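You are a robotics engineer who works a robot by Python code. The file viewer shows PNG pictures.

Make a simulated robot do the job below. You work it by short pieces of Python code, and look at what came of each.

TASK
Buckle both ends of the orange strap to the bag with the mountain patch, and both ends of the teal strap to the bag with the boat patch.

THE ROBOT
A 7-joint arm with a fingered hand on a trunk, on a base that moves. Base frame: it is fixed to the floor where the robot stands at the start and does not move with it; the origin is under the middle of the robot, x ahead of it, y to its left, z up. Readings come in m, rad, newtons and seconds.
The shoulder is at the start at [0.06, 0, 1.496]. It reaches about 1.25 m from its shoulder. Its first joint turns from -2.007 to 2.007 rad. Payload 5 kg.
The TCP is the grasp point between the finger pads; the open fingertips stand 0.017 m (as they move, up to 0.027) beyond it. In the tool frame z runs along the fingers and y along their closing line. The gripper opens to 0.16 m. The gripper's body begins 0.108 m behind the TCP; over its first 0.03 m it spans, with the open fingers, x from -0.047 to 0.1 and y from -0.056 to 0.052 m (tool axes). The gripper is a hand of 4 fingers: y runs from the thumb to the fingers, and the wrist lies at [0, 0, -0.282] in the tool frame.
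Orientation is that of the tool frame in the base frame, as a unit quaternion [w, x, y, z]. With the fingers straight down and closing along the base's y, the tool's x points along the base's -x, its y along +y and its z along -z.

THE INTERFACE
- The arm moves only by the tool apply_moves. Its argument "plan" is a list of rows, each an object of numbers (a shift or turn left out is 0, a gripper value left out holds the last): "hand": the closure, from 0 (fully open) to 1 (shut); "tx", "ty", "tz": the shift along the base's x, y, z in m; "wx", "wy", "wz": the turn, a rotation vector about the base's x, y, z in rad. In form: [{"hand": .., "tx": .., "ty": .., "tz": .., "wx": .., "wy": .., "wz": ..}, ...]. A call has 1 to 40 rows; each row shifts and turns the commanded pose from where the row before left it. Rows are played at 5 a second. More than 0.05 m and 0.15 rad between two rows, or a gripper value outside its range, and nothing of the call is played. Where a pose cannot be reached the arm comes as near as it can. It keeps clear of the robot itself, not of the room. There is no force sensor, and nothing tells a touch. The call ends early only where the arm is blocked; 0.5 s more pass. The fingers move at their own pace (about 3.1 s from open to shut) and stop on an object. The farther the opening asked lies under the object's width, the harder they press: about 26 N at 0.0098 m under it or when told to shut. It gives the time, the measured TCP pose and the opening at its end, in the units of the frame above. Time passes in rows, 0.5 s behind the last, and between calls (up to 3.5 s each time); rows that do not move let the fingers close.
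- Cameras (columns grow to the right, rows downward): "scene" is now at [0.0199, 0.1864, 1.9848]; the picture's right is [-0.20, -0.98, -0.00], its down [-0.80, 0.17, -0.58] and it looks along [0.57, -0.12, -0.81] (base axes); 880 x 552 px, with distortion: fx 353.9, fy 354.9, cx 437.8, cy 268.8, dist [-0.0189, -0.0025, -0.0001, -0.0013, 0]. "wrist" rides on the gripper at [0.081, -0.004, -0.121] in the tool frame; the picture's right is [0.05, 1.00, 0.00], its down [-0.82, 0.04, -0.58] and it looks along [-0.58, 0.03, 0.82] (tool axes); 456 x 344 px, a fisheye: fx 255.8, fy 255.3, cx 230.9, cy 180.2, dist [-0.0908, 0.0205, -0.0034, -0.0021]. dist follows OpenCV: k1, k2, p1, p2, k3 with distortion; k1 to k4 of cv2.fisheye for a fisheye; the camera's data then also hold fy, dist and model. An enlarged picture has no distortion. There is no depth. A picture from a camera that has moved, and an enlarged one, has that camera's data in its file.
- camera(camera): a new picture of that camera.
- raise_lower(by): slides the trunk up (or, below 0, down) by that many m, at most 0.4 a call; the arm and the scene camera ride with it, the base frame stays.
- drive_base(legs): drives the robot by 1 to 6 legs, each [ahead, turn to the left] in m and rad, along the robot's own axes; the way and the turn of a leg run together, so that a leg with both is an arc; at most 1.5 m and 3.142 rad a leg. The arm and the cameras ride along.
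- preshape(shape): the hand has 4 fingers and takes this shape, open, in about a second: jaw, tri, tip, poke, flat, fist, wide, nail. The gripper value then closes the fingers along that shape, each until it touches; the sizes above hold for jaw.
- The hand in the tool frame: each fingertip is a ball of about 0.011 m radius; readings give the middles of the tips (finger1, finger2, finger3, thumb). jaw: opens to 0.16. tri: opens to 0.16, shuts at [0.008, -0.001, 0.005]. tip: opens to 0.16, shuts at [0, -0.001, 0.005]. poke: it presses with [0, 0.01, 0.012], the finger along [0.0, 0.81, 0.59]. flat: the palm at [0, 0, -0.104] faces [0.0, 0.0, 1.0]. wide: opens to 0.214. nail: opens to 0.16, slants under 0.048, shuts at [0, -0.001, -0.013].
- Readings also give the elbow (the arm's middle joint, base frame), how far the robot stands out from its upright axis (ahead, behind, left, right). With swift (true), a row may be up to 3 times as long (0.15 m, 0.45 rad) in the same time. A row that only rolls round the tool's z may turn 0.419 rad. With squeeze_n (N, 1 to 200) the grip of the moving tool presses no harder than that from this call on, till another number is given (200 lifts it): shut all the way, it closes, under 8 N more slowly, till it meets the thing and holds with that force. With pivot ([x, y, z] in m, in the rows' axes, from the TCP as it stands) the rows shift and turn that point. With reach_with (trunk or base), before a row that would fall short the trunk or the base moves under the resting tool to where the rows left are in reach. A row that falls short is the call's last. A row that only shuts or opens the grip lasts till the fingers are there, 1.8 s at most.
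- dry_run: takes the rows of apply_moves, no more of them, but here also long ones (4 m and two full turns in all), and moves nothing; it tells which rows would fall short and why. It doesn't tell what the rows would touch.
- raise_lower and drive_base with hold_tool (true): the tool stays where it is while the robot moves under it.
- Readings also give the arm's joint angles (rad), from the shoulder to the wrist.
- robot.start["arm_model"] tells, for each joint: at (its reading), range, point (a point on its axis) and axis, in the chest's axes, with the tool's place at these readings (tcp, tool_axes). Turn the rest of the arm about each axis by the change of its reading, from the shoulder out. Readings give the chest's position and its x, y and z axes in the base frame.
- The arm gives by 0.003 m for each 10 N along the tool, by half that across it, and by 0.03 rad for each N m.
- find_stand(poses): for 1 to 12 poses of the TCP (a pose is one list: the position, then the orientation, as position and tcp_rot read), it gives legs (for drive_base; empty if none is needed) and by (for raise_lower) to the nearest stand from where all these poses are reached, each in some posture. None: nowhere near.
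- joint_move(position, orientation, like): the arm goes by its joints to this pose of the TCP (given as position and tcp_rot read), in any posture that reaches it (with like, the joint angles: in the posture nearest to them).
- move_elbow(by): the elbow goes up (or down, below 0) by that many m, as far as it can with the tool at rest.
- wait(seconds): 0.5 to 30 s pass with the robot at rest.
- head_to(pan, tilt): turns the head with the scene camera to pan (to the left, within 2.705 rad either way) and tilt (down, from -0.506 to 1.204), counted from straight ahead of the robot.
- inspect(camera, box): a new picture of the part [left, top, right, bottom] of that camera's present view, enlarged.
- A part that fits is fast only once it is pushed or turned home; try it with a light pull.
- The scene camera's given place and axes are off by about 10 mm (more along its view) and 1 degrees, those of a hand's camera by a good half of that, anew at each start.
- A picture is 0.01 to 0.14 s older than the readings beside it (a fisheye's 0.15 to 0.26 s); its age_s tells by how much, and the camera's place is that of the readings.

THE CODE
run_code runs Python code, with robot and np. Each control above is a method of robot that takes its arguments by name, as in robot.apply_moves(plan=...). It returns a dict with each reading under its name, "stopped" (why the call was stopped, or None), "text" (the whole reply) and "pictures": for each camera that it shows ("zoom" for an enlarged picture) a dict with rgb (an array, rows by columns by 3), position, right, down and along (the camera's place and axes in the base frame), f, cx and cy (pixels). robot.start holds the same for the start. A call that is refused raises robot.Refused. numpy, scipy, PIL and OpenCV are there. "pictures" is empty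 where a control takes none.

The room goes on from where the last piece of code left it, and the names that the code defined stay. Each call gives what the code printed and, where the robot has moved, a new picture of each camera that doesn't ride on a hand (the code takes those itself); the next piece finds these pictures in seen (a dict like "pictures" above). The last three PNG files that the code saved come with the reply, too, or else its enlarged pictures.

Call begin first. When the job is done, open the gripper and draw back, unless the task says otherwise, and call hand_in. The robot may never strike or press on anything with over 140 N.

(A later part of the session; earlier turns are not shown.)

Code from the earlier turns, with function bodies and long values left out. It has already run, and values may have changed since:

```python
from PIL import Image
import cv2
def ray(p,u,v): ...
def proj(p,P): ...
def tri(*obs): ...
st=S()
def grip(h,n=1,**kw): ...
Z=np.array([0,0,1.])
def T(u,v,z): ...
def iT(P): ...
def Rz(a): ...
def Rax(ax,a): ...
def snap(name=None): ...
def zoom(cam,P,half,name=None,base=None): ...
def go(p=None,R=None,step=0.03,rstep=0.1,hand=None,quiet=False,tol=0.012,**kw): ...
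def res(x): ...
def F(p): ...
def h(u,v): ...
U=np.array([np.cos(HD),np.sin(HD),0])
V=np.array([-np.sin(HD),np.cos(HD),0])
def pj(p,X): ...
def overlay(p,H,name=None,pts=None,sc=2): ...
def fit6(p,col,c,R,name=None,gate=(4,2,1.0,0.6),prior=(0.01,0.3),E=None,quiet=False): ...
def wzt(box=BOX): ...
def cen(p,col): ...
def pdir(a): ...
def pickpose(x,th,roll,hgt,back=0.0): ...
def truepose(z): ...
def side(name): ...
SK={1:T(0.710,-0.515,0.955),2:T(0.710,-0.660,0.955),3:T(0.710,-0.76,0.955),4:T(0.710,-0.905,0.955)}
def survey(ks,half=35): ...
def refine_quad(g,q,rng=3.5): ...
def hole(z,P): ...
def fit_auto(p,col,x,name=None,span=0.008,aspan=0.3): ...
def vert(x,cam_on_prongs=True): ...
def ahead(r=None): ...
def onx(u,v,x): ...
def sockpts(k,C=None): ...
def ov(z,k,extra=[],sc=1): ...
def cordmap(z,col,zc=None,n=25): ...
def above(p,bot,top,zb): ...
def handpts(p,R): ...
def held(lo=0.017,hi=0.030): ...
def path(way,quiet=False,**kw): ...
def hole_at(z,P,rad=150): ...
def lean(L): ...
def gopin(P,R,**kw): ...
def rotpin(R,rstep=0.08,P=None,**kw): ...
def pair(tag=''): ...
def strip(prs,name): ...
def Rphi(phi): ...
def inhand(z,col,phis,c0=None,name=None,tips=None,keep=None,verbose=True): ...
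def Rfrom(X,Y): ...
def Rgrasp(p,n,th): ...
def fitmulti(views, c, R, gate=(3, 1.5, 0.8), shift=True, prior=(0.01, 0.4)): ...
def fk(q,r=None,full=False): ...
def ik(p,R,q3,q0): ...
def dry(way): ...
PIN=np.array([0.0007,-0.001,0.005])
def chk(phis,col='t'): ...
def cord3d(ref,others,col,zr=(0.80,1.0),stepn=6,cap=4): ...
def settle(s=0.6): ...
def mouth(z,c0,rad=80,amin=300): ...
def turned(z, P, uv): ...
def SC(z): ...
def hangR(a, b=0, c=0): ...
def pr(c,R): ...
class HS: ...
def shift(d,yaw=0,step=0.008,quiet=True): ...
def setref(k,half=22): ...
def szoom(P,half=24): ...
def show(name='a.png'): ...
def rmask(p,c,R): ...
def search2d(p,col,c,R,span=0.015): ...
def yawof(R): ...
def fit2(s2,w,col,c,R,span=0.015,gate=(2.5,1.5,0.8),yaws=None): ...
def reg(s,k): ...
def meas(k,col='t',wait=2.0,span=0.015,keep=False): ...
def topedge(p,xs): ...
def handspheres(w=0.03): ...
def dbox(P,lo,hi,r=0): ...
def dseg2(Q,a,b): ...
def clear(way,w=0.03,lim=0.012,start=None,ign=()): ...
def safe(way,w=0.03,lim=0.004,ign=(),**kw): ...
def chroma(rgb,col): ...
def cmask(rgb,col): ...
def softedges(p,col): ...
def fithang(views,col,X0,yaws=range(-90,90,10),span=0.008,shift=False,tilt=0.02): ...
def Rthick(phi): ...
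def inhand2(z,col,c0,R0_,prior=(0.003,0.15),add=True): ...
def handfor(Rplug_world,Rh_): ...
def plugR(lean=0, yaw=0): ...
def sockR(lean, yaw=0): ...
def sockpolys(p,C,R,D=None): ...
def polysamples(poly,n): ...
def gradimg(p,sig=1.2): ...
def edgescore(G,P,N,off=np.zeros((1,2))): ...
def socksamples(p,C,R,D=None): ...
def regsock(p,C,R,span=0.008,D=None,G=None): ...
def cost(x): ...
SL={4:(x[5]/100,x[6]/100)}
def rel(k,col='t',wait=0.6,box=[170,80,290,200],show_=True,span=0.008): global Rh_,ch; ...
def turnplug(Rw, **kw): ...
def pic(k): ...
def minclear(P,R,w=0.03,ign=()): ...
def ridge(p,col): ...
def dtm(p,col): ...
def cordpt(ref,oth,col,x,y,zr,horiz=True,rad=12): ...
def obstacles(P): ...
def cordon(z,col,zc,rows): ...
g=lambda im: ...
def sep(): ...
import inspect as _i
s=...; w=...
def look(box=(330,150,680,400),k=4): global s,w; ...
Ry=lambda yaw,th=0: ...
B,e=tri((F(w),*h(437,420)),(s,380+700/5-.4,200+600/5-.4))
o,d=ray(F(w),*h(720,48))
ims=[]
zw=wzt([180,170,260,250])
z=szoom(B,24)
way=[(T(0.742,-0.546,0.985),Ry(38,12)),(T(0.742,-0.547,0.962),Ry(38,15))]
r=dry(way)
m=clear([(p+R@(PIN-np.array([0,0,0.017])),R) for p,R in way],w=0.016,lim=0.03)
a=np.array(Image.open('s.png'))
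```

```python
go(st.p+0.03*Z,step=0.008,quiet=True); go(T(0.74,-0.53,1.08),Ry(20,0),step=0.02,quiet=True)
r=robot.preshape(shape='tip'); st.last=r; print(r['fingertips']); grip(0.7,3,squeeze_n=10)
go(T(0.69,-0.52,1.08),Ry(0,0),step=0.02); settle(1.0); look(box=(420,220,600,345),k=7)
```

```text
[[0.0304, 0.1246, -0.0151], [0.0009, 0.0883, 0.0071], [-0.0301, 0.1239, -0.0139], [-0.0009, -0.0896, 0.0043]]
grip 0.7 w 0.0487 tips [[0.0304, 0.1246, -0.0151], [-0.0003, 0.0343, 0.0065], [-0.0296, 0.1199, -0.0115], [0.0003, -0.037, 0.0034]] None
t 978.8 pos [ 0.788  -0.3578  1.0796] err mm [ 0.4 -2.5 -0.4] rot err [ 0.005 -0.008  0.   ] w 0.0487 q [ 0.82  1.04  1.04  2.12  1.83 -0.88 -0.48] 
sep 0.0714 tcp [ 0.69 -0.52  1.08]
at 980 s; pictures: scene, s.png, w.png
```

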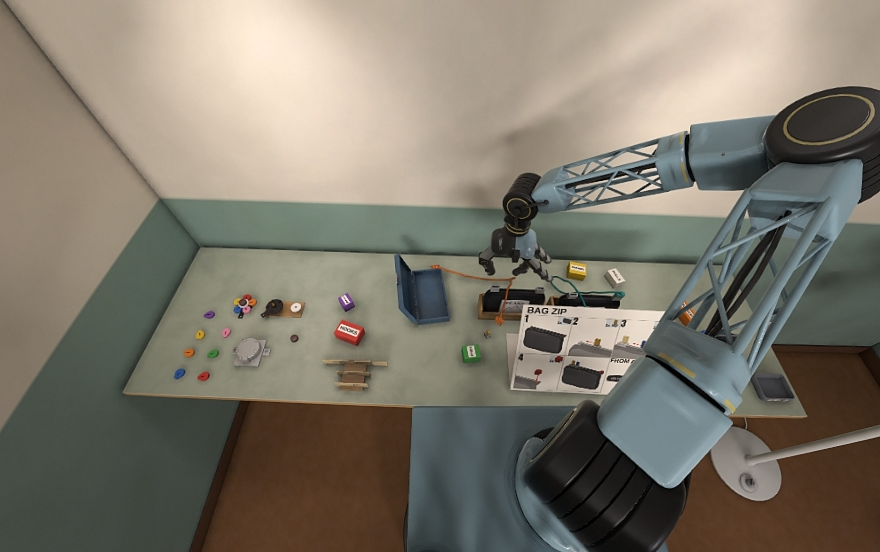

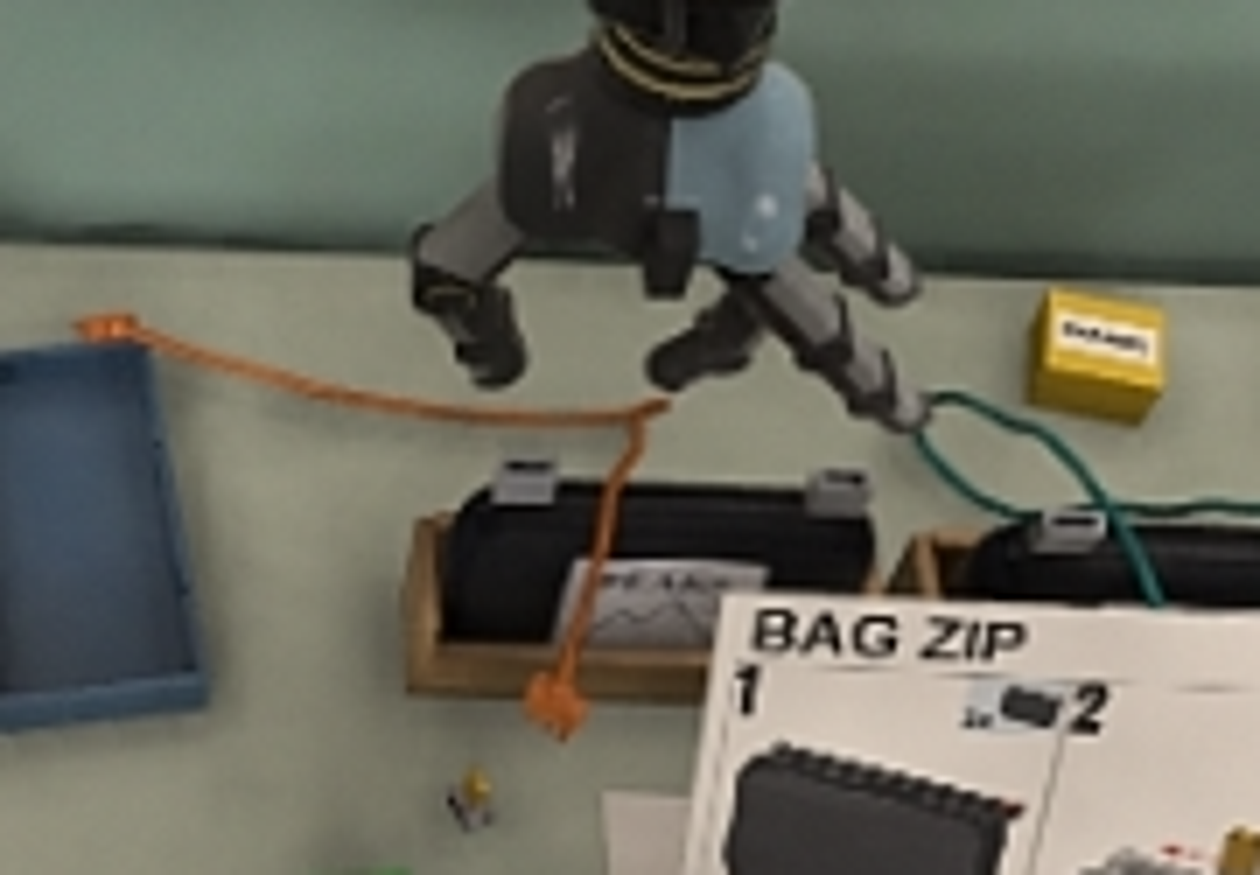

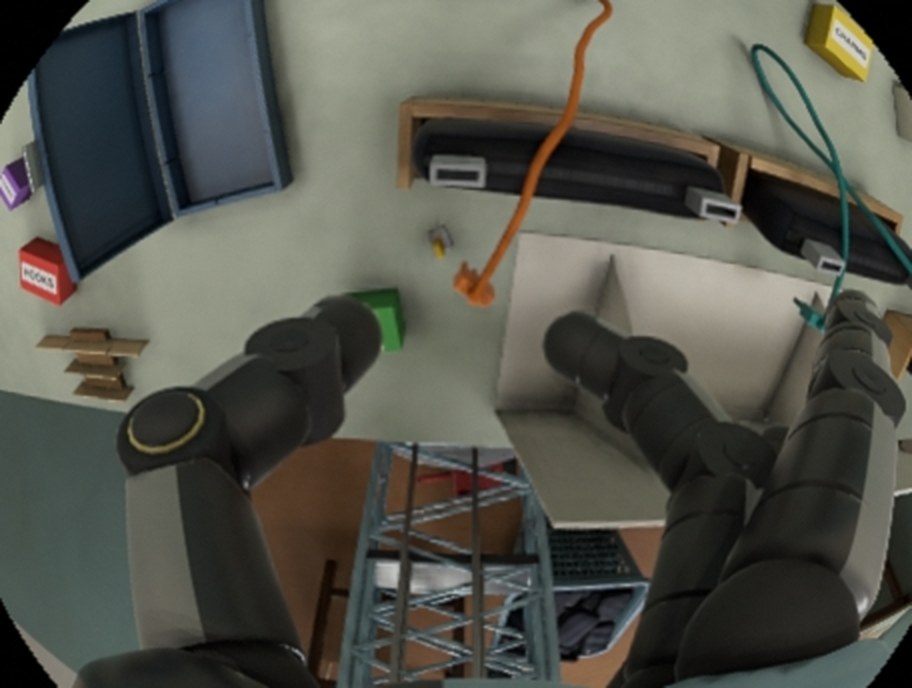

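```python
import types
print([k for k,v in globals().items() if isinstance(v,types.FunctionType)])
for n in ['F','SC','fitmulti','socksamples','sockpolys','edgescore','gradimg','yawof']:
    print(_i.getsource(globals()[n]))
B,e=tri((F(w),*h(474,287)),(s,420+556/7-.43,220+700/7-.43)); print(iT(B),e)
zs=szoom(B,22); zw=zoom('wrist',B,38)
c,R,ov_=fithang([F(zw),zs],'o',B,span=0.012,shift=True)
ims=[cv2.resize(o,(int(o.shape[1]*600/o.shape[0]),600)) for o in ov_]; show()
```

```text
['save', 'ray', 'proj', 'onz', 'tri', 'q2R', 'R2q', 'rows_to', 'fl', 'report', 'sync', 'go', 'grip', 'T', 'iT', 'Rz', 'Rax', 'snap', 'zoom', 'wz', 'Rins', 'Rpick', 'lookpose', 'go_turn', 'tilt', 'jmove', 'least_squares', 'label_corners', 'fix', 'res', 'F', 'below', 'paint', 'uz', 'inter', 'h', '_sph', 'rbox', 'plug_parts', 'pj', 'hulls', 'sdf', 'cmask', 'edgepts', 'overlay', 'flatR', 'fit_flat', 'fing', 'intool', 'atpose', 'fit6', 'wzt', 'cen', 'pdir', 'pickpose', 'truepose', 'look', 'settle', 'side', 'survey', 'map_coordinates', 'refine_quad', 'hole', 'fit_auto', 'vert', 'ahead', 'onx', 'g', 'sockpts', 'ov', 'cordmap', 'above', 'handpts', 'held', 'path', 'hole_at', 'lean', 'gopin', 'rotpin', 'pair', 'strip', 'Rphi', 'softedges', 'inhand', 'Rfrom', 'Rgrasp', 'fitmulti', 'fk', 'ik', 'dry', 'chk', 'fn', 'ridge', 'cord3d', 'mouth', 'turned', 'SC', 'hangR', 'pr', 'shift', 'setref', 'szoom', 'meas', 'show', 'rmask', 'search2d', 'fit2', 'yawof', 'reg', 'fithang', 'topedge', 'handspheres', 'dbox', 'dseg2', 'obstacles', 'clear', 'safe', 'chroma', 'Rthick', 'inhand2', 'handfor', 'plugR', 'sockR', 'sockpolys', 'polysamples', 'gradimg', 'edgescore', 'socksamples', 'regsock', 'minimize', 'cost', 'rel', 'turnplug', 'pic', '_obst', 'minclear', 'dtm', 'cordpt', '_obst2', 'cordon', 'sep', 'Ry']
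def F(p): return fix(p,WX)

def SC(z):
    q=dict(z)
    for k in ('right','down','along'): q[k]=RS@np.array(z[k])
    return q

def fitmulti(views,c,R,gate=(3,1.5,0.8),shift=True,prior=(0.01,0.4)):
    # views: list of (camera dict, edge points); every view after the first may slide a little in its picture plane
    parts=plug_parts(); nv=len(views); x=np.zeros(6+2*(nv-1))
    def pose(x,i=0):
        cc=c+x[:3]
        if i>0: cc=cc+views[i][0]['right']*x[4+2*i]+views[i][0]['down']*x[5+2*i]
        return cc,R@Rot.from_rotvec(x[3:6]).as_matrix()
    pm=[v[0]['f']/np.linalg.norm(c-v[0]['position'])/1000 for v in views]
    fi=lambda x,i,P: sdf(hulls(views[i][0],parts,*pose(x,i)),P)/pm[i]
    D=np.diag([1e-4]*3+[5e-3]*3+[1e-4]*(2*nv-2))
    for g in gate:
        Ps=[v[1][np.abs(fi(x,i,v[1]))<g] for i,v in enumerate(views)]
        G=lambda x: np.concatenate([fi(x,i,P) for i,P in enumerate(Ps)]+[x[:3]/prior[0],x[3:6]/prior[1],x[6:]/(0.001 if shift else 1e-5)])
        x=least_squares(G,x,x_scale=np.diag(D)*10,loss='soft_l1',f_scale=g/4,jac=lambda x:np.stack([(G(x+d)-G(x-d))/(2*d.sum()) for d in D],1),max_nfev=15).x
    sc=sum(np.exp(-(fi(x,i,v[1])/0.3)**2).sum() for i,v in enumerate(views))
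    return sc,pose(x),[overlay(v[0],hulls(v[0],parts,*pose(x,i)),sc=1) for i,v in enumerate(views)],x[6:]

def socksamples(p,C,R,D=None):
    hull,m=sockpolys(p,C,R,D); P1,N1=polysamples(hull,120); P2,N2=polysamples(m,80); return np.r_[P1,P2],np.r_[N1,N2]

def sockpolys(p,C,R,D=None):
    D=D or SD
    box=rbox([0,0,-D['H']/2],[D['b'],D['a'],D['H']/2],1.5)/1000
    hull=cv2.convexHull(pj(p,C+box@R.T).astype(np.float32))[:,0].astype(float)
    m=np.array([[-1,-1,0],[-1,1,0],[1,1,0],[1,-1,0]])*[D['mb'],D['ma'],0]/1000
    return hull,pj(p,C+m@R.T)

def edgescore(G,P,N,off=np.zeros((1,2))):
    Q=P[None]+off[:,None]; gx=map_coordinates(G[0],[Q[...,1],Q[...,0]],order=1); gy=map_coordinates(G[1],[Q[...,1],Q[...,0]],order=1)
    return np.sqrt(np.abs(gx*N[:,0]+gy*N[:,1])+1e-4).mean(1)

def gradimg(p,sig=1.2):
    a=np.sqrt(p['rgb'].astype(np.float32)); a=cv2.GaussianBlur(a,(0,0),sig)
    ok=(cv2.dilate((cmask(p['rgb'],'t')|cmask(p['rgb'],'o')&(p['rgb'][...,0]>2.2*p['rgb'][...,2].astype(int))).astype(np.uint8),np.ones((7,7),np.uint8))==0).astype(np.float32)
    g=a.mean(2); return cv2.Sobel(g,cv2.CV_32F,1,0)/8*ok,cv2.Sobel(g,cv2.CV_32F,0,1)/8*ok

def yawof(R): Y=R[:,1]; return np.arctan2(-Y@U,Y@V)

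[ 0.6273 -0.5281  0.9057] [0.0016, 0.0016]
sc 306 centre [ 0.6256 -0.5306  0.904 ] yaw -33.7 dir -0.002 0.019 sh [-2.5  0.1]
at 980 s; pictures: a.png
```

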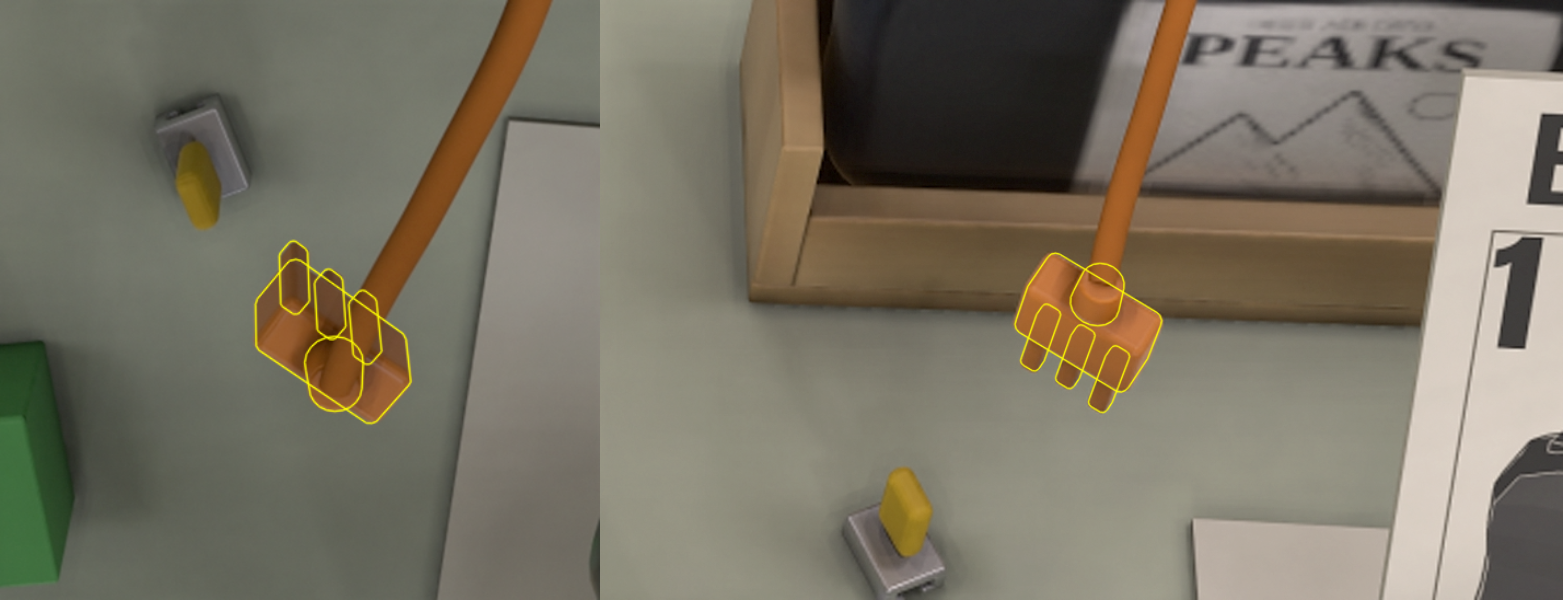

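```python
SV={1:[],2:[]}
def sockviews(ks):
    for k in ks: SV.setdefault(k,[]).append(F(zoom('wrist',SK[k]-0.008*Z,34)))
sockviews([1,2]); SS={k:szoom(SK[k]) for k in (1,2)}
for P in (T(0.76,-0.55,1.03),T(0.76,-0.64,1.03)):
    safe([(P,Ry(0,0),0.02)],w=0.05); settle(0.8); sockviews([1,2])
def fitsock(views,C0,lean=0,yaw=0):
    Gs=[gradimg(p) for p in views]; best=None
    def ev(l,y,span):
        R=sockR(l,y); out=[regsock(p,C0,R,span=span,G=G) for p,G in zip(views,Gs)]; return out
    out=ev(lean,yaw,0.016); obs=[(p,*pj(o[0],C0[None])[0]) for p,o in zip(views,out)]
    C0,e=tri(*obs[:-1]) if len(obs)>2 else tri(*obs); 
    vs=[regsock(p,C0,sockR(lean,yaw),span=0.012,G=G)[0] for p,G in zip(views,Gs)]
    def sc(l,y):
        R=sockR(l,y); tot=0
        for q,G in zip(vs,Gs):
            P,N=socksamples(q,C0,R); g=np.arange(-6,6.1,0.75); off=np.array([(a,b) for a in g for b in g]); tot+=edgescore(G,P,N,off).max()
        return tot
    for it in range(2):
        ls=np.arange(-0.2,0.2,0.02) if it==0 else lean+np.arange(-0.03,0.031,0.01); v_=[sc(l,yaw) for l in ls]; lean=ls[int(np.argmax(v_))]
        ys=np.arange(-0.12,0.12,0.02) if it==0 else yaw+np.arange(-0.02,0.021,0.01); v2=[sc(lean,y) for y in ys]; yaw=ys[int(np.argmax(v2))]
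    R=sockR(lean,yaw); out=[regsock(p,C0,R,span=0.012,G=G) for p,G in zip(views,Gs)]; obs=[(p,*pj(o[0],C0[None])[0]) for p,o in zip(views,out)]
    C,e=tri(*obs[:-1]) if len(obs)>2 else tri(*obs)
    print('socket',iT(C),e,'lean %.3f yaw %.3f'%(lean,yaw),[np.round(o[1],1).tolist() for o in out],[round(float(o[2]),2) for o in out])
    ov=[]
    for p,o in zip(views,out):
        im=overlay(p,list(sockpolys(o[0],C0,R)),sc=1); x,y=pj(o[0],C0[None])[0].astype(int); im=np.pad(im,((200,200),(200,200),(0,0))); ov.append(im[y+50:y+350,x+30:x+370])
    return C,(lean,yaw),np.hstack(ov)
res_={k:fitsock(SV[k]+[SS[k]],SK[k]) for k in (1,2)}
Image.fromarray(np.vstack([res_[k][2] for k in (1,2)])).save('a.png')
```

```text
  clearance mm: {}
  clearance mm: {}
socket [ 0.713  -0.515   0.9555] [0.0002, 0.0004, 0.0003] lean 0.020 yaw 0.000 [[0.2, 0.1], [-0.0, -0.5], [-0.2, 0.2], [-0.8, -4.9]] [1.09, 0.6, 0.84, 0.99]
socket [ 0.7138 -0.6586  0.9563] [0.0008, 0.0009, 0.0004] lean 0.020 yaw 0.000 [[1.0, 0.1], [-0.5, -1.2], [-0.1, -0.0], [-0.2, -2.9]] [0.99, 0.52, 0.91, 0.97]
at 985 s; pictures: scene, a.png
```

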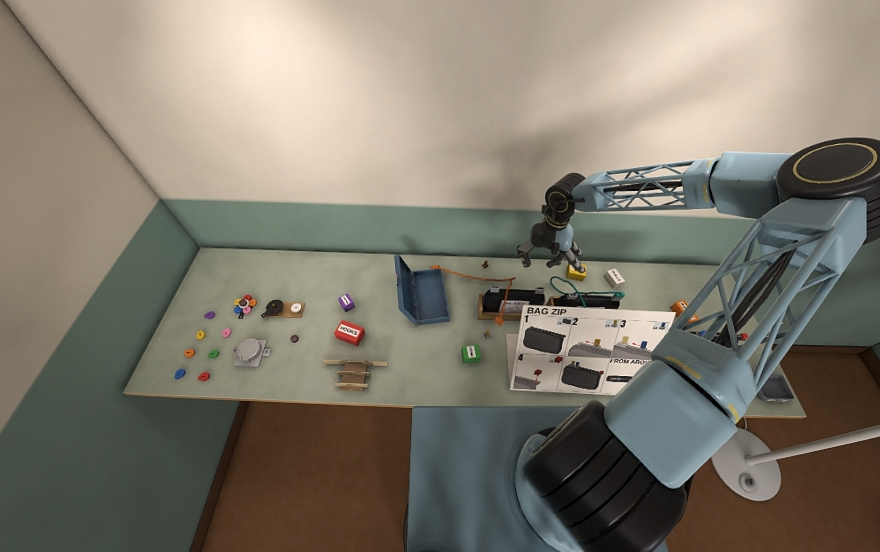

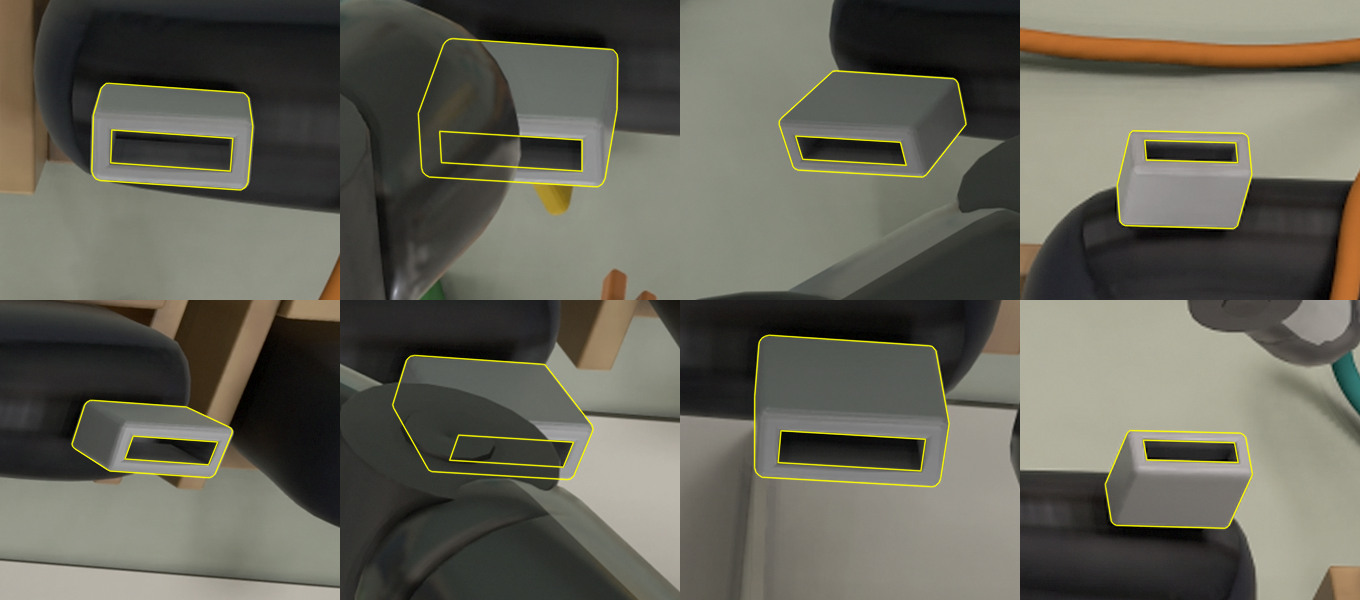

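```python
for k in (1,2): SK[k]=res_[k][0]; SL[k]=res_[k][1]
cB=c.copy(); RB=R.copy()
print('pinch')
for th in (-15,0,10,20):
    print(th,[(y,)+(lambda b:(round(b[0]*1000),b[1][:5],b[2][:7]))(minclear(cB+0.0025*Z,Ry(y,th),w=0.036)) for y in list(range(-235,-134,10))+[-45,-35,-25,-15,0]])
print('socket')
for k in (1,2):
    for y in (-90,90):
        print(k,y,[(th,)+(lambda b:(round(b[0]*1000),b[1][:5],b[2][:7]))(minclear(SK[k]+0.0125*Z,Ry(y,th),w=0.03,ign=('S%d'%k,))) for th in (-20,-10,0,10,20)])
```

```text
pinch
-15 [(-235, -23, 'mount', 'idle3'), (-225, -14, 'S1', 'idle3'), (-215, -2, 'S1', 'idle3'), (-205, 6, 'S1', 'idle3'), (-195, 18, 'S1', 'idle3'), (-185, 24, 'card', 'cam'), (-175, 16, 'card', 'cam'), (-165, 9, 'card', 'cam'), (-155, 2, 'card', 'cam'), (-145, -5, 'card', 'cam'), (-135, -9, 'card', 'cam'), (-45, -5, 'card', 'idle3'), (-35, -11, 'strut', 'idle1'), (-25, -1, 'strut', 'idle1'), (-15, -7, 'strut', 'idle3'), (0, -12, 'card', 'palm')]
0 [(-235, -23, 'mount', 'idle3'), (-225, -7, 'mount', 'idle3'), (-215, 7, 'mount', 'idle3'), (-205, 2, 'card', 'palm'), (-195, -3, 'card', 'palm'), (-185, -6, 'card', 'palm'), (-175, -5, 'card', 'palm'), (-165, -1, 'card', 'palm'), (-155, -2, 'card', 'cam'), (-145, -10, 'card', 'cam'), (-135, -18, 'card', 'cam'), (-45, -4, 'card', 'idle3'), (-35, -13, 'strut', 'idle1'), (-25, 2, 'card', 'palm'), (-15, -8, 'strut', 'idle3'), (0, -7, 'card', 'palm')]
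10 [(-235, -19, 'mount', 'idle3'), (-225, -5, 'mount', 'idle3'), (-215, 2, 'card', 'palm'), (-205, 4, 'card', 'palm'), (-195, 2, 'card', 'palm'), (-185, -6, 'card', 'palm'), (-175, -15, 'card', 'palm'), (-165, -23, 'card', 'palm'), (-155, -17, 'card', 'palm'), (-145, -9, 'card', 'palm'), (-135, -14, 'card', 'cam'), (-45, -7, 'strut', 'idle1'), (-35, -12, 'strut', 'idle1'), (-25, 3, 'strut', 'idle3'), (-15, -9, 'strut', 'idle3'), (0, 4, 'strut', 'idle3')]
20 [(-235, -18, 'mount', 'idle3'), (-225, -3, 'mount', 'idle3'), (-215, 10, 'card', 'palm'), (-205, 4, 'card', 'palm'), (-195, -3, 'card', 'palm'), (-185, -8, 'card', 'palm'), (-175, -17, 'card', 'palm'), (-165, -20, 'card', 'palm'), (-155, -19, 'card', 'palm'), (-145, -21, 'card', 'palm'), (-135, -26, 'card', 'cuff'), (-45, -8, 'strut', 'idle1'), (-35, -10, 'strut', 'idle1'), (-25, 1, 'strut', 'idle3'), (-15, -11, 'strut', 'idle3'), (0, 8, 'mount', 'idle1')]
socket
1 -90 [(-20, 13, 'mount', 'fingern'), (-10, 12, 'mount', 'fingern'), (0, 12, 'mount', 'fingern'), (10, 12, 'mount', 'fingern'), (20, 13, 'mount', 'fingern')]
1 90 [(-20, 13, 'mount', 'thumbna'), (-10, 13, 'mount', 'thumbna'), (0, 13, 'mount', 'thumbna'), (10, 13, 'mount', 'thumbna'), (20, 14, 'mount', 'thumbna')]
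2 -90 [(-20, 13, 'mount', 'fingern'), (-10, 13, 'mount', 'fingern'), (0, 13, 'mount', 'fingern'), (10, 13, 'mount', 'fingern'), (20, 14, 'mount', 'fingern')]
2 90 [(-20, 14, 'mount', 'thumbna'), (-10, 14, 'mount', 'thumbna'), (0, 14, 'mount', 'thumbna'), (10, 14, 'mount', 'thumbna'), (20, 14, 'mount', 'thumbna')]
at 985 s; pictures: none, as the robot has not moved
```

```python
grip(0.5,6); tips=np.array(st.last['fingertips']); FT=tips[1]; print(FT)
def NW(R_): a=yawof(R_); return np.cos(a)*U+np.sin(a)*V, np.cos(a)*V-np.sin(a)*U
N_,W_=NW(RB)
def arc(c0,N_,W_,a,b,ang): return c0+Rz(np.radians(ang))@(N_*a+W_*b)
for yaw in (-25,-20,-15,-10,-5):
  for th in (0,8,15):
    Rh=Ry(yaw,th); out=[]
    for ang in (10,-30,-70):
        b=arc(cB,N_,W_,0.0165,-0.011,ang); p=b-Rh@FT; m=minclear(p+Rh@PIN,Rh,w=0.08); out.append((round(m[0]*1000),m[1][:6],m[2]))
    print(yaw,th,out)
```

```text
grip 0.5 w 0.0789 tips [[0.0304, 0.1246, -0.0151], [0.0, 0.05, 0.0059], [-0.0289, 0.1215, -0.0107], [0.0001, -0.0528, 0.0038]] None
[0.     0.05   0.0059]
-25 0 [(27, 'mount', 'idle1'), (25, 'strutL', 'idle1'), (20, 'strutL', 'idle1')]
-25 8 [(22, 'mount', 'idle1'), (25, 'strutL', 'idle1'), (20, 'strutL', 'idle1')]
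-25 15 [(18, 'mount', 'idle1'), (25, 'strutL', 'idle1'), (19, 'strutL', 'idle1')]
-20 0 [(23, 'mount', 'idle1'), (26, 'strutL', 'idle3'), (22, 'card', 'idle3')]
-20 8 [(18, 'mount', 'idle1'), (24, 'strutL', 'idle3'), (25, 'strutL', 'idle1')]
-20 15 [(14, 'mount', 'idle1'), (23, 'strutL', 'idle3'), (25, 'strutL', 'idle1')]
-15 0 [(19, 'mount', 'idle1'), (21, 'strutL', 'idle3'), (23, 'card', 'idle3')]
-15 8 [(14, 'mount', 'idle1'), (20, 'strutL', 'idle3'), (26, 'strutL', 'idle3')]
-15 15 [(10, 'mount', 'idle1'), (19, 'strutL', 'idle3'), (26, 'strutL', 'idle3')]
-10 0 [(15, 'mount', 'idle1'), (17, 'strutL', 'idle3'), (23, 'strutL', 'idle3')]
-10 8 [(11, 'mount', 'idle1'), (17, 'strutL', 'idle3'), (23, 'strutL', 'idle3')]
-10 15 [(6, 'mount', 'idle1'), (17, 'strutL', 'idle3'), (22, 'strutL', 'idle3')]
-5 0 [(11, 'mount', 'idle1'), (14, 'strutL', 'idle3'), (20, 'strutL', 'idle3')]
-5 8 [(7, 'mount', 'idle1'), (14, 'strutL', 'idle3'), (20, 'strutL', 'idle3')]
-5 15 [(3, 'mount', 'idle1'), (15, 'strutL', 'idle3'), (19, 'strutL', 'idle3')]
at 987 s; pictures: scene
```

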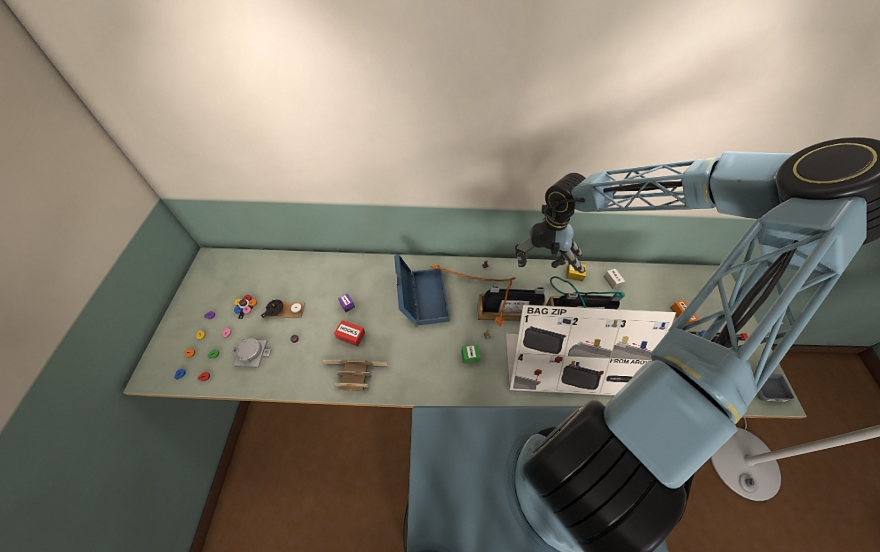

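```python
Rh=Ry(-20,8); b0=arc(cB,N_,W_,0.0165,-0.014,12); p0=b0-Rh@FT
way=[(T(0.70,-0.52,1.06),Rh,0.02),(p0+Rh@PIN+T(0.015,0,0.11),Rh,0.015),(p0+Rh@PIN+0.045*Z,Rh,0.01)]
r=dry([(P-R@PIN,R) for P,R,_ in way])
assert 'every row' in r['text']
safe(way,w=0.08,lim=0.008); settle(0.8)
def measplug(X0,col='o',scene=True,half=40,yaws=range(-90,90,10),span=0.010):
    global zw,zs
    zw=zoom('wrist',X0,half); vs=[F(zw)]
    if scene: zs=szoom(X0,22); vs.append(zs)
    c,R,ov_=fithang(vs,col,X0,yaws=yaws,span=span,shift=True)
    ims.append(np.vstack([cv2.resize(ov_[0],(456,456))]+([ov_[1][60:400,212:668]] if scene else [])))
    Pt,Rt=truepose(zw); print('  true-cmd mm',np.round(iT(Pt-st.p)*1000,1)); return c,R,Pt-st.p
ims=[]; c1,R1,dp=measplug(cB); show(); w=snap('w.png')
```

```text
3 every row is in reach
fingertips at the last pose, as now bent (base frame): [[0.765, -0.477, 0.964], [0.742, -0.398, 0.947], [0.706, -0.465, 0.968], [0.755, -0.297, 0.949]]
  clearance mm: {'card': (9, 'idle3')}
sc 499 centre [ 0.6257 -0.5293  0.9016] yaw -33.3 dir -0.006 0.017 sh [-0.8 -0.8]
  true-cmd mm [ 0.4 -1.5 -1.4]
at 993 s; pictures: scene, a.png, w.png
```

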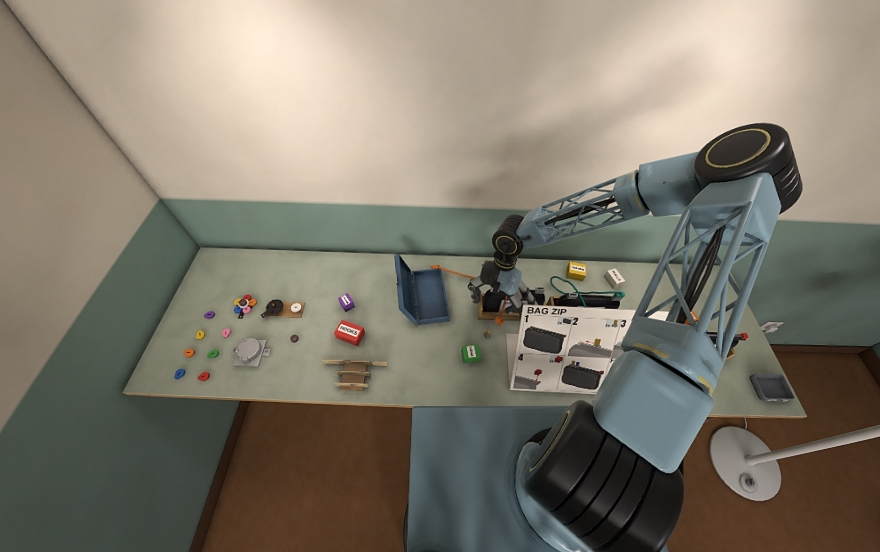

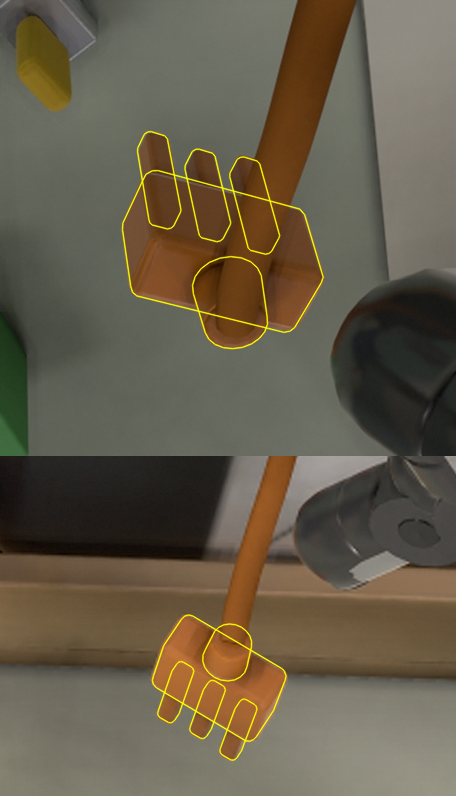

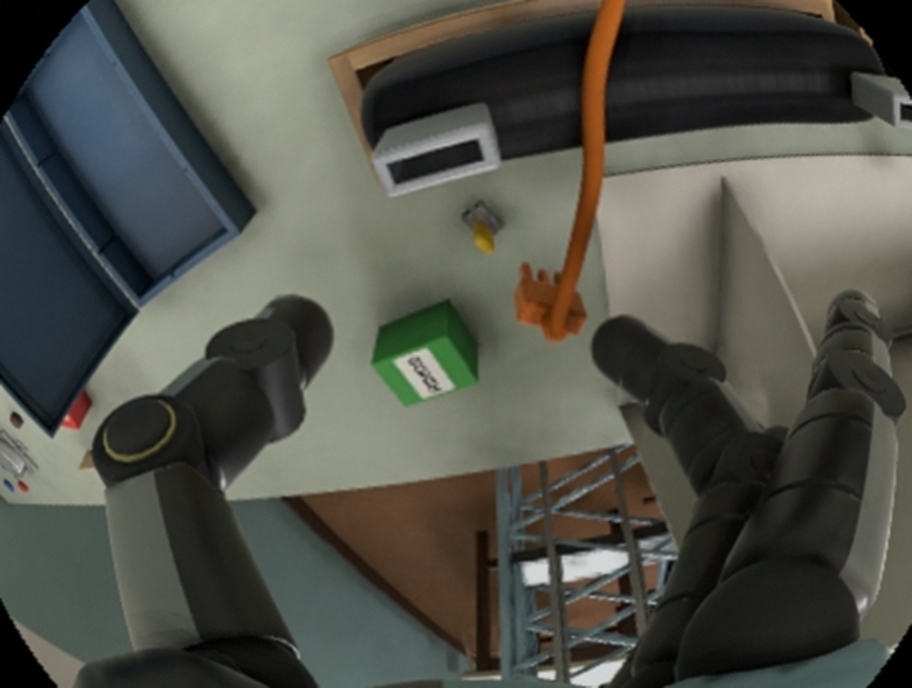

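```python
N_,W_=NW(R1); cN=c1+0.002*Z
def ball(b,step=0.004,w_=0.08,lim=0.006): safe([(b-dp-Rh@FT+Rh@PIN,Rh,step)],w=w_,lim=lim)
ball(arc(cN,N_,W_,0.0175,-0.014,10)+0.02*Z,0.006); ball(arc(cN,N_,W_,0.0175,-0.014,10)); settle(0.5)
ims=[]
def quick(X):
    zw=zoom('wrist',X,45); zs=szoom(X,22); ims.append(np.vstack([cv2.resize(zw['rgb'],(380,380)),zs['rgb'][90:460,250:630]]))
quick(c1)
for ang in (-15,-40,-70):
    for a2 in (ang+12,ang): ball(arc(cN,N_,W_,0.016,-0.011,a2),0.003)
    settle(0.6); quick(c1)
show()
```

```text
clearance mm: {}
  clearance mm: {}
  clearance mm: {}
  clearance mm: {}
  clearance mm: {}
  clearance mm: {}
  clearance mm: {}
  clearance mm: {}
at 1003 s; pictures: scene, a.png
```

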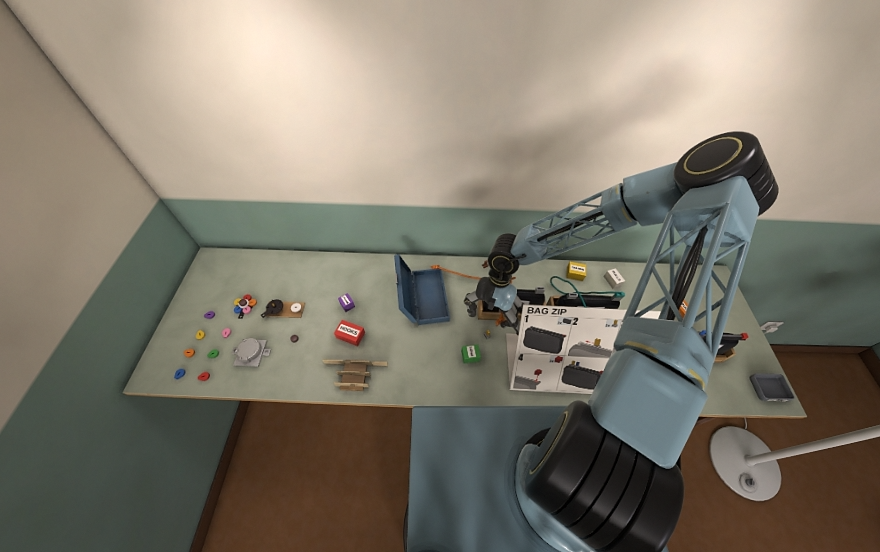

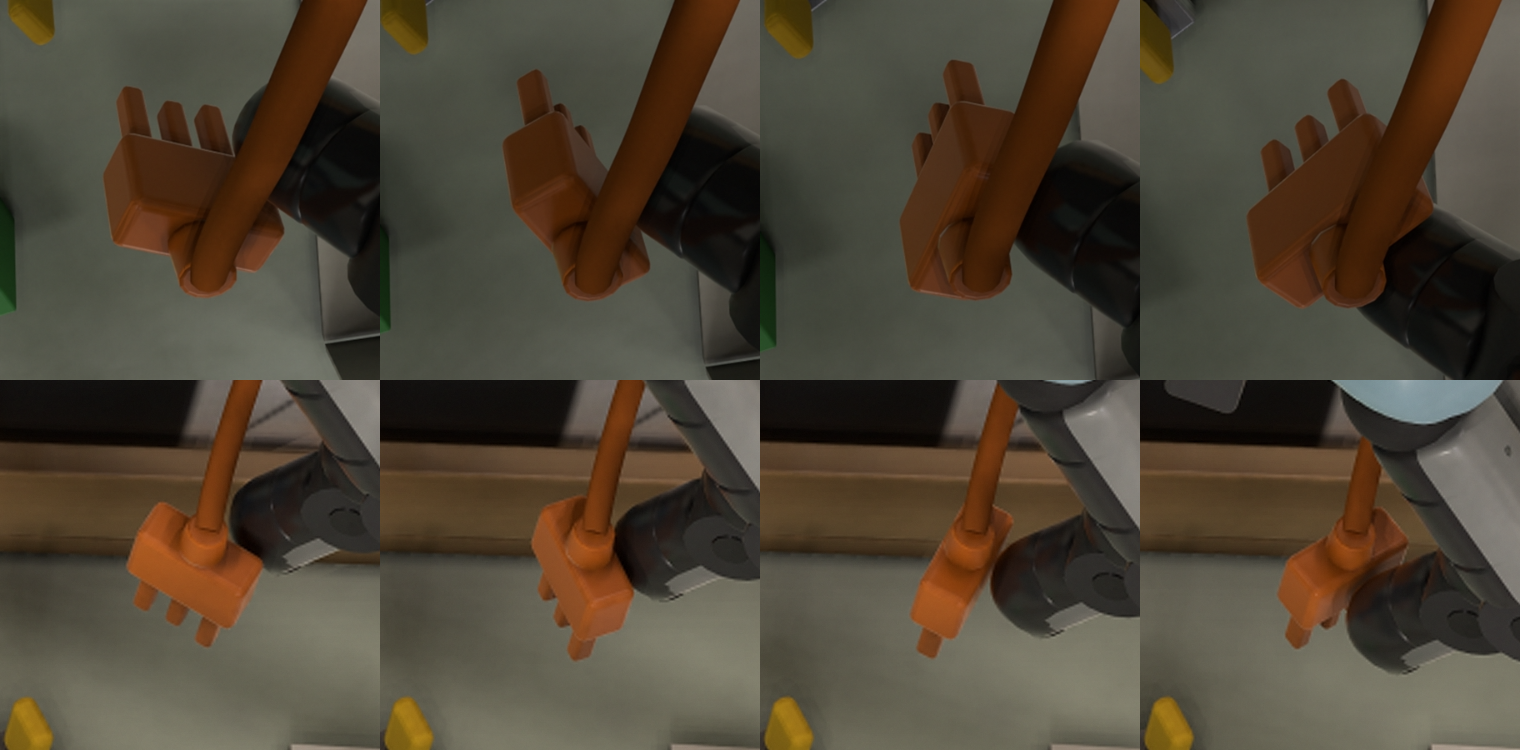

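```python
yh=Rh[:,1]*[1,1,0]; yh/=np.linalg.norm(yh); xh=np.cross(yh,-Z)
b=st.p+dp+Rh@FT
ball(b+0.008*yh,0.003); settle(1.5); ims=[]
c2,R2,dp=measplug(c1); settle(3); c3,R3,dp=measplug(c1); show(); print(xh@U,xh@V)
```

```text
clearance mm: {}
sc 618 centre [ 0.6243 -0.5298  0.8984] yaw 32.5 dir -0.010 0.002 sh [ 0.8 -2.9]
  true-cmd mm [-0.2 -0.6 -2.8]
sc 614 centre [ 0.6243 -0.5297  0.8983] yaw 32.5 dir -0.010 0.002 sh [ 0.8 -3. ]
  true-cmd mm [-0.2 -0.6 -2.8]
0.9396926207859084 -0.34202014332566866
at 1009 s; pictures: scene, a.png
```

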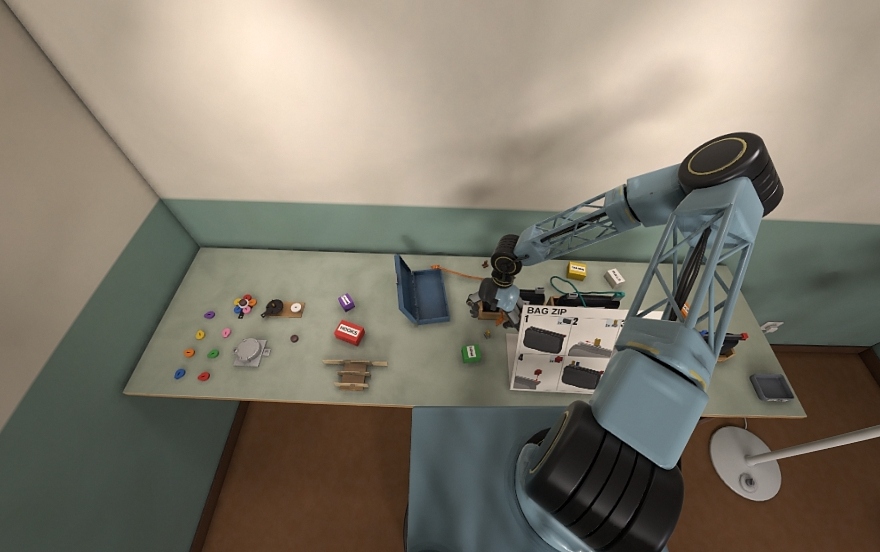

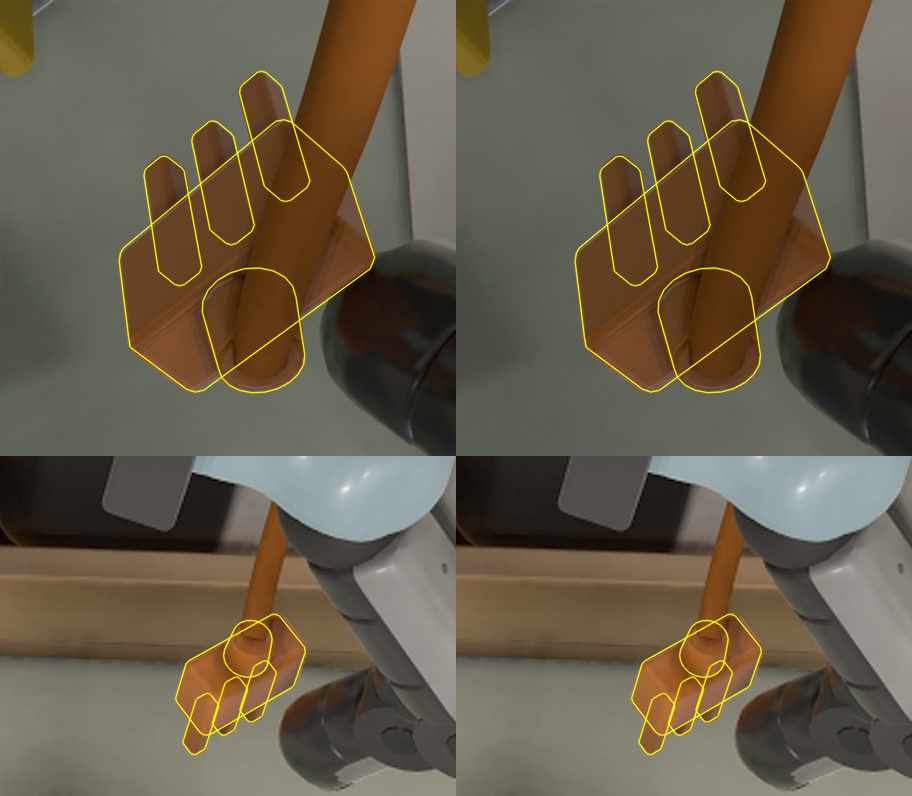

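```python
cN=c3+0.0025*Z
ball(cN+yh*0.027,0.004); ball(cN+yh*0.019,0.002); ball(cN+yh*0.0155,0.001); settle(0.8); ims=[]
c4,R4,dp=measplug(c3,yaws=range(30,120,10)); show()
print('plug in tool (mm)',np.round((c4-st.p-dp)@Rh*1000,1),'ball',np.array(st.last['fingertips'][1])*1000)
```

```text
clearance mm: {}
  clearance mm: {}
  clearance mm: {}
sc 455 centre [ 0.6242 -0.5302  0.8978] yaw 70.3 dir 0.001 0.022 sh [-1.4 -3.8]
  true-cmd mm [-1.  -3.3 -2.3]
plug in tool (mm) [ 0.5 32.2  9.5] ball [ 0.  50.   5.9]
at 1013 s; pictures: scene, a.png
```

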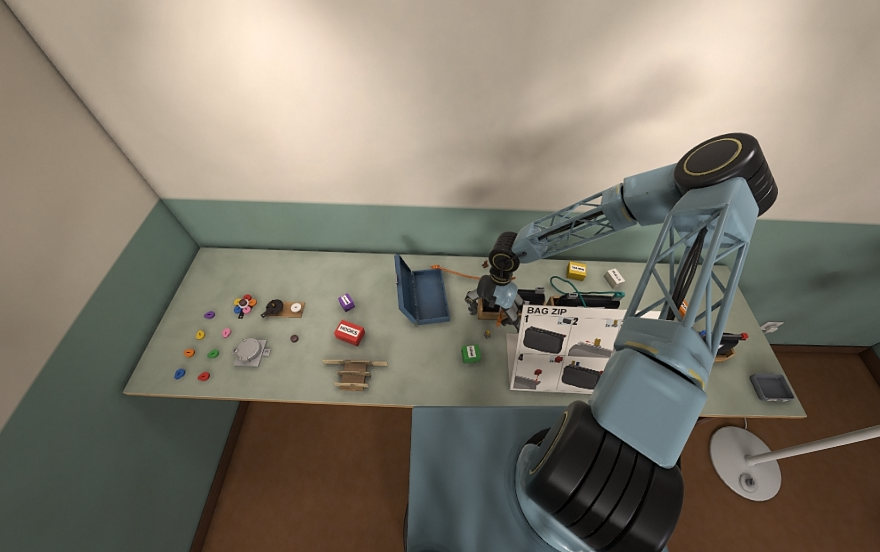

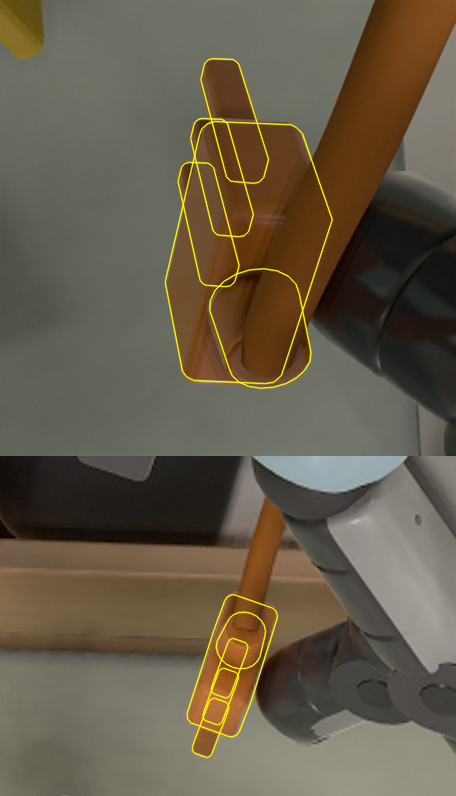

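```python
cP=c4+0.0025*Z
for yaw,th,roll in [(-20,8,0),(-20,15,0),(-20,8,-5),(-20,8,5),(-24,8,0),(-22,12,0)]:
    R_=Ry(yaw,th); R_=Rax(xh,np.radians(roll))@R_; out=[]
    for off in (0,0.005,0.01,0.015,0.02):
        m=minclear(cP-yh*off,R_,w=0.012+2*off); out.append((round(m[0]*1000),m[1][:6],m[2]))
    print(yaw,th,roll,np.round(iT(-R_[:,2]),2),out)
```

```text
-20 8 0 [ 0.13 -0.05  0.99] [(-3, 'strutL', 'idle3'), (2, 'strutL', 'idle3'), (6, 'strutL', 'idle3'), (11, 'strutL', 'idle3'), (16, 'strutL', 'idle3')]
-20 15 0 [ 0.24 -0.09  0.97] [(-4, 'strutL', 'idle3'), (0, 'strutL', 'idle3'), (5, 'strutL', 'idle3'), (10, 'strutL', 'idle3'), (15, 'strutL', 'idle3')]
-20 8 -5 [0.16 0.03 0.99] [(-1, 'strutL', 'idle3'), (4, 'strutL', 'idle3'), (9, 'strutL', 'idle3'), (13, 'strutL', 'idle3'), (18, 'strutL', 'idle3')]
-20 8 5 [ 0.1  -0.13  0.99] [(-5, 'card', 'palm'), (-2, 'card', 'palm'), (1, 'card', 'palm'), (5, 'card', 'palm'), (10, 'card', 'palm')]
-24 8 0 [ 0.13 -0.06  0.99] [(2, 'strutL', 'idle3'), (4, 'strutL', 'idle1'), (5, 'strutL', 'idle1'), (7, 'strutL', 'idle1'), (10, 'strutL', 'idle1')]
-22 12 0 [ 0.19 -0.08  0.98] [(-1, 'strutL', 'idle3'), (3, 'strutL', 'idle3'), (8, 'strutL', 'idle3'), (11, 'strutL', 'idle1'), (14, 'strutL', 'idle1')]
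at 1013 s; pictures: none, as the robot has not moved
```

```python
for hv in (0.575,0.65,0.725):
    safe([(st.p+Rh@PIN+yh*0.006,Rh,0.003)],w=(1-hv)*0.158,lim=0.008); grip(hv,2)
settle(0.6); ims=[]
c5,R5,dp=measplug(c4,yaws=range(50,100,10)); print('plug in tool (mm)',np.round((c5-st.p-dp)@Rh*1000,1))
for hv in (0.80,0.87):
    grip(hv,2); settle(0.8); X=st.p+dp+Rh@(np.array(st.last['fingertips'][1])+[0,-0.0165,0.003])
    c5,R5,dp=measplug(X,yaws=range(50,100,10)); print('plug in tool (mm)',np.round((c5-st.p-dp)@Rh*1000,1))
show()
```

```text
clearance mm: {}
grip 0.575 w 0.068 tips [[0.0303, 0.1247, -0.015], [-0.0002, 0.044, 0.0056], [-0.0299, 0.1248, -0.015], [0.0001, -0.047, 0.0041]] None
  clearance mm: {}
grip 0.65 w 0.0562 tips [[0.0297, 0.1243, -0.0154], [0.0, 0.0382, 0.0063], [-0.0299, 0.1251, -0.0148], [0.0002, -0.0414, 0.0039]] None
  clearance mm: {}
grip 0.725 w 0.044 tips [[0.03, 0.1194, -0.0104], [0.0004, 0.0312, 0.0064], [-0.0294, 0.1209, -0.0123], [-0.0002, -0.0354, 0.0041]] None
sc 447 centre [ 0.6254 -0.5285  0.8988] yaw 70.0 dir 0.007 0.022 sh [-0.6 -2.8]
  true-cmd mm [-0.4 -0.5 -2. ]
plug in tool (mm) [ 1.2 15.   8.6]
grip 0.8 w 0.0309 tips [[0.0305, 0.1226, -0.0128], [0.0005, 0.0235, 0.0062], [-0.0297, 0.1211, -0.0124], [0.0001, -0.0277, 0.004]] None
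sc 439 centre [ 0.6277 -0.5229  0.9005] yaw 68.8 dir 0.027 0.071 sh [-0.8 -2.3]
  true-cmd mm [-0.4 -0.5 -2. ]
plug in tool (mm) [1.2 9.  6.9]
grip 0.87 w 0.0214 tips [[0.0304, 0.1221, -0.0118], [-0.0005, 0.0217, 0.0059], [-0.0302, 0.1245, -0.0147], [0.0, -0.0248, 0.0041]] None
sc 179 centre [ 0.6318 -0.5177  0.9036] yaw 76.6 dir -0.001 0.030 sh [-2.3  0.1]
  true-cmd mm [-0.4 -0.5 -2. ]
plug in tool (mm) [2.9 2.5 3.6]
at 1023 s; pictures: scene, a.png
```

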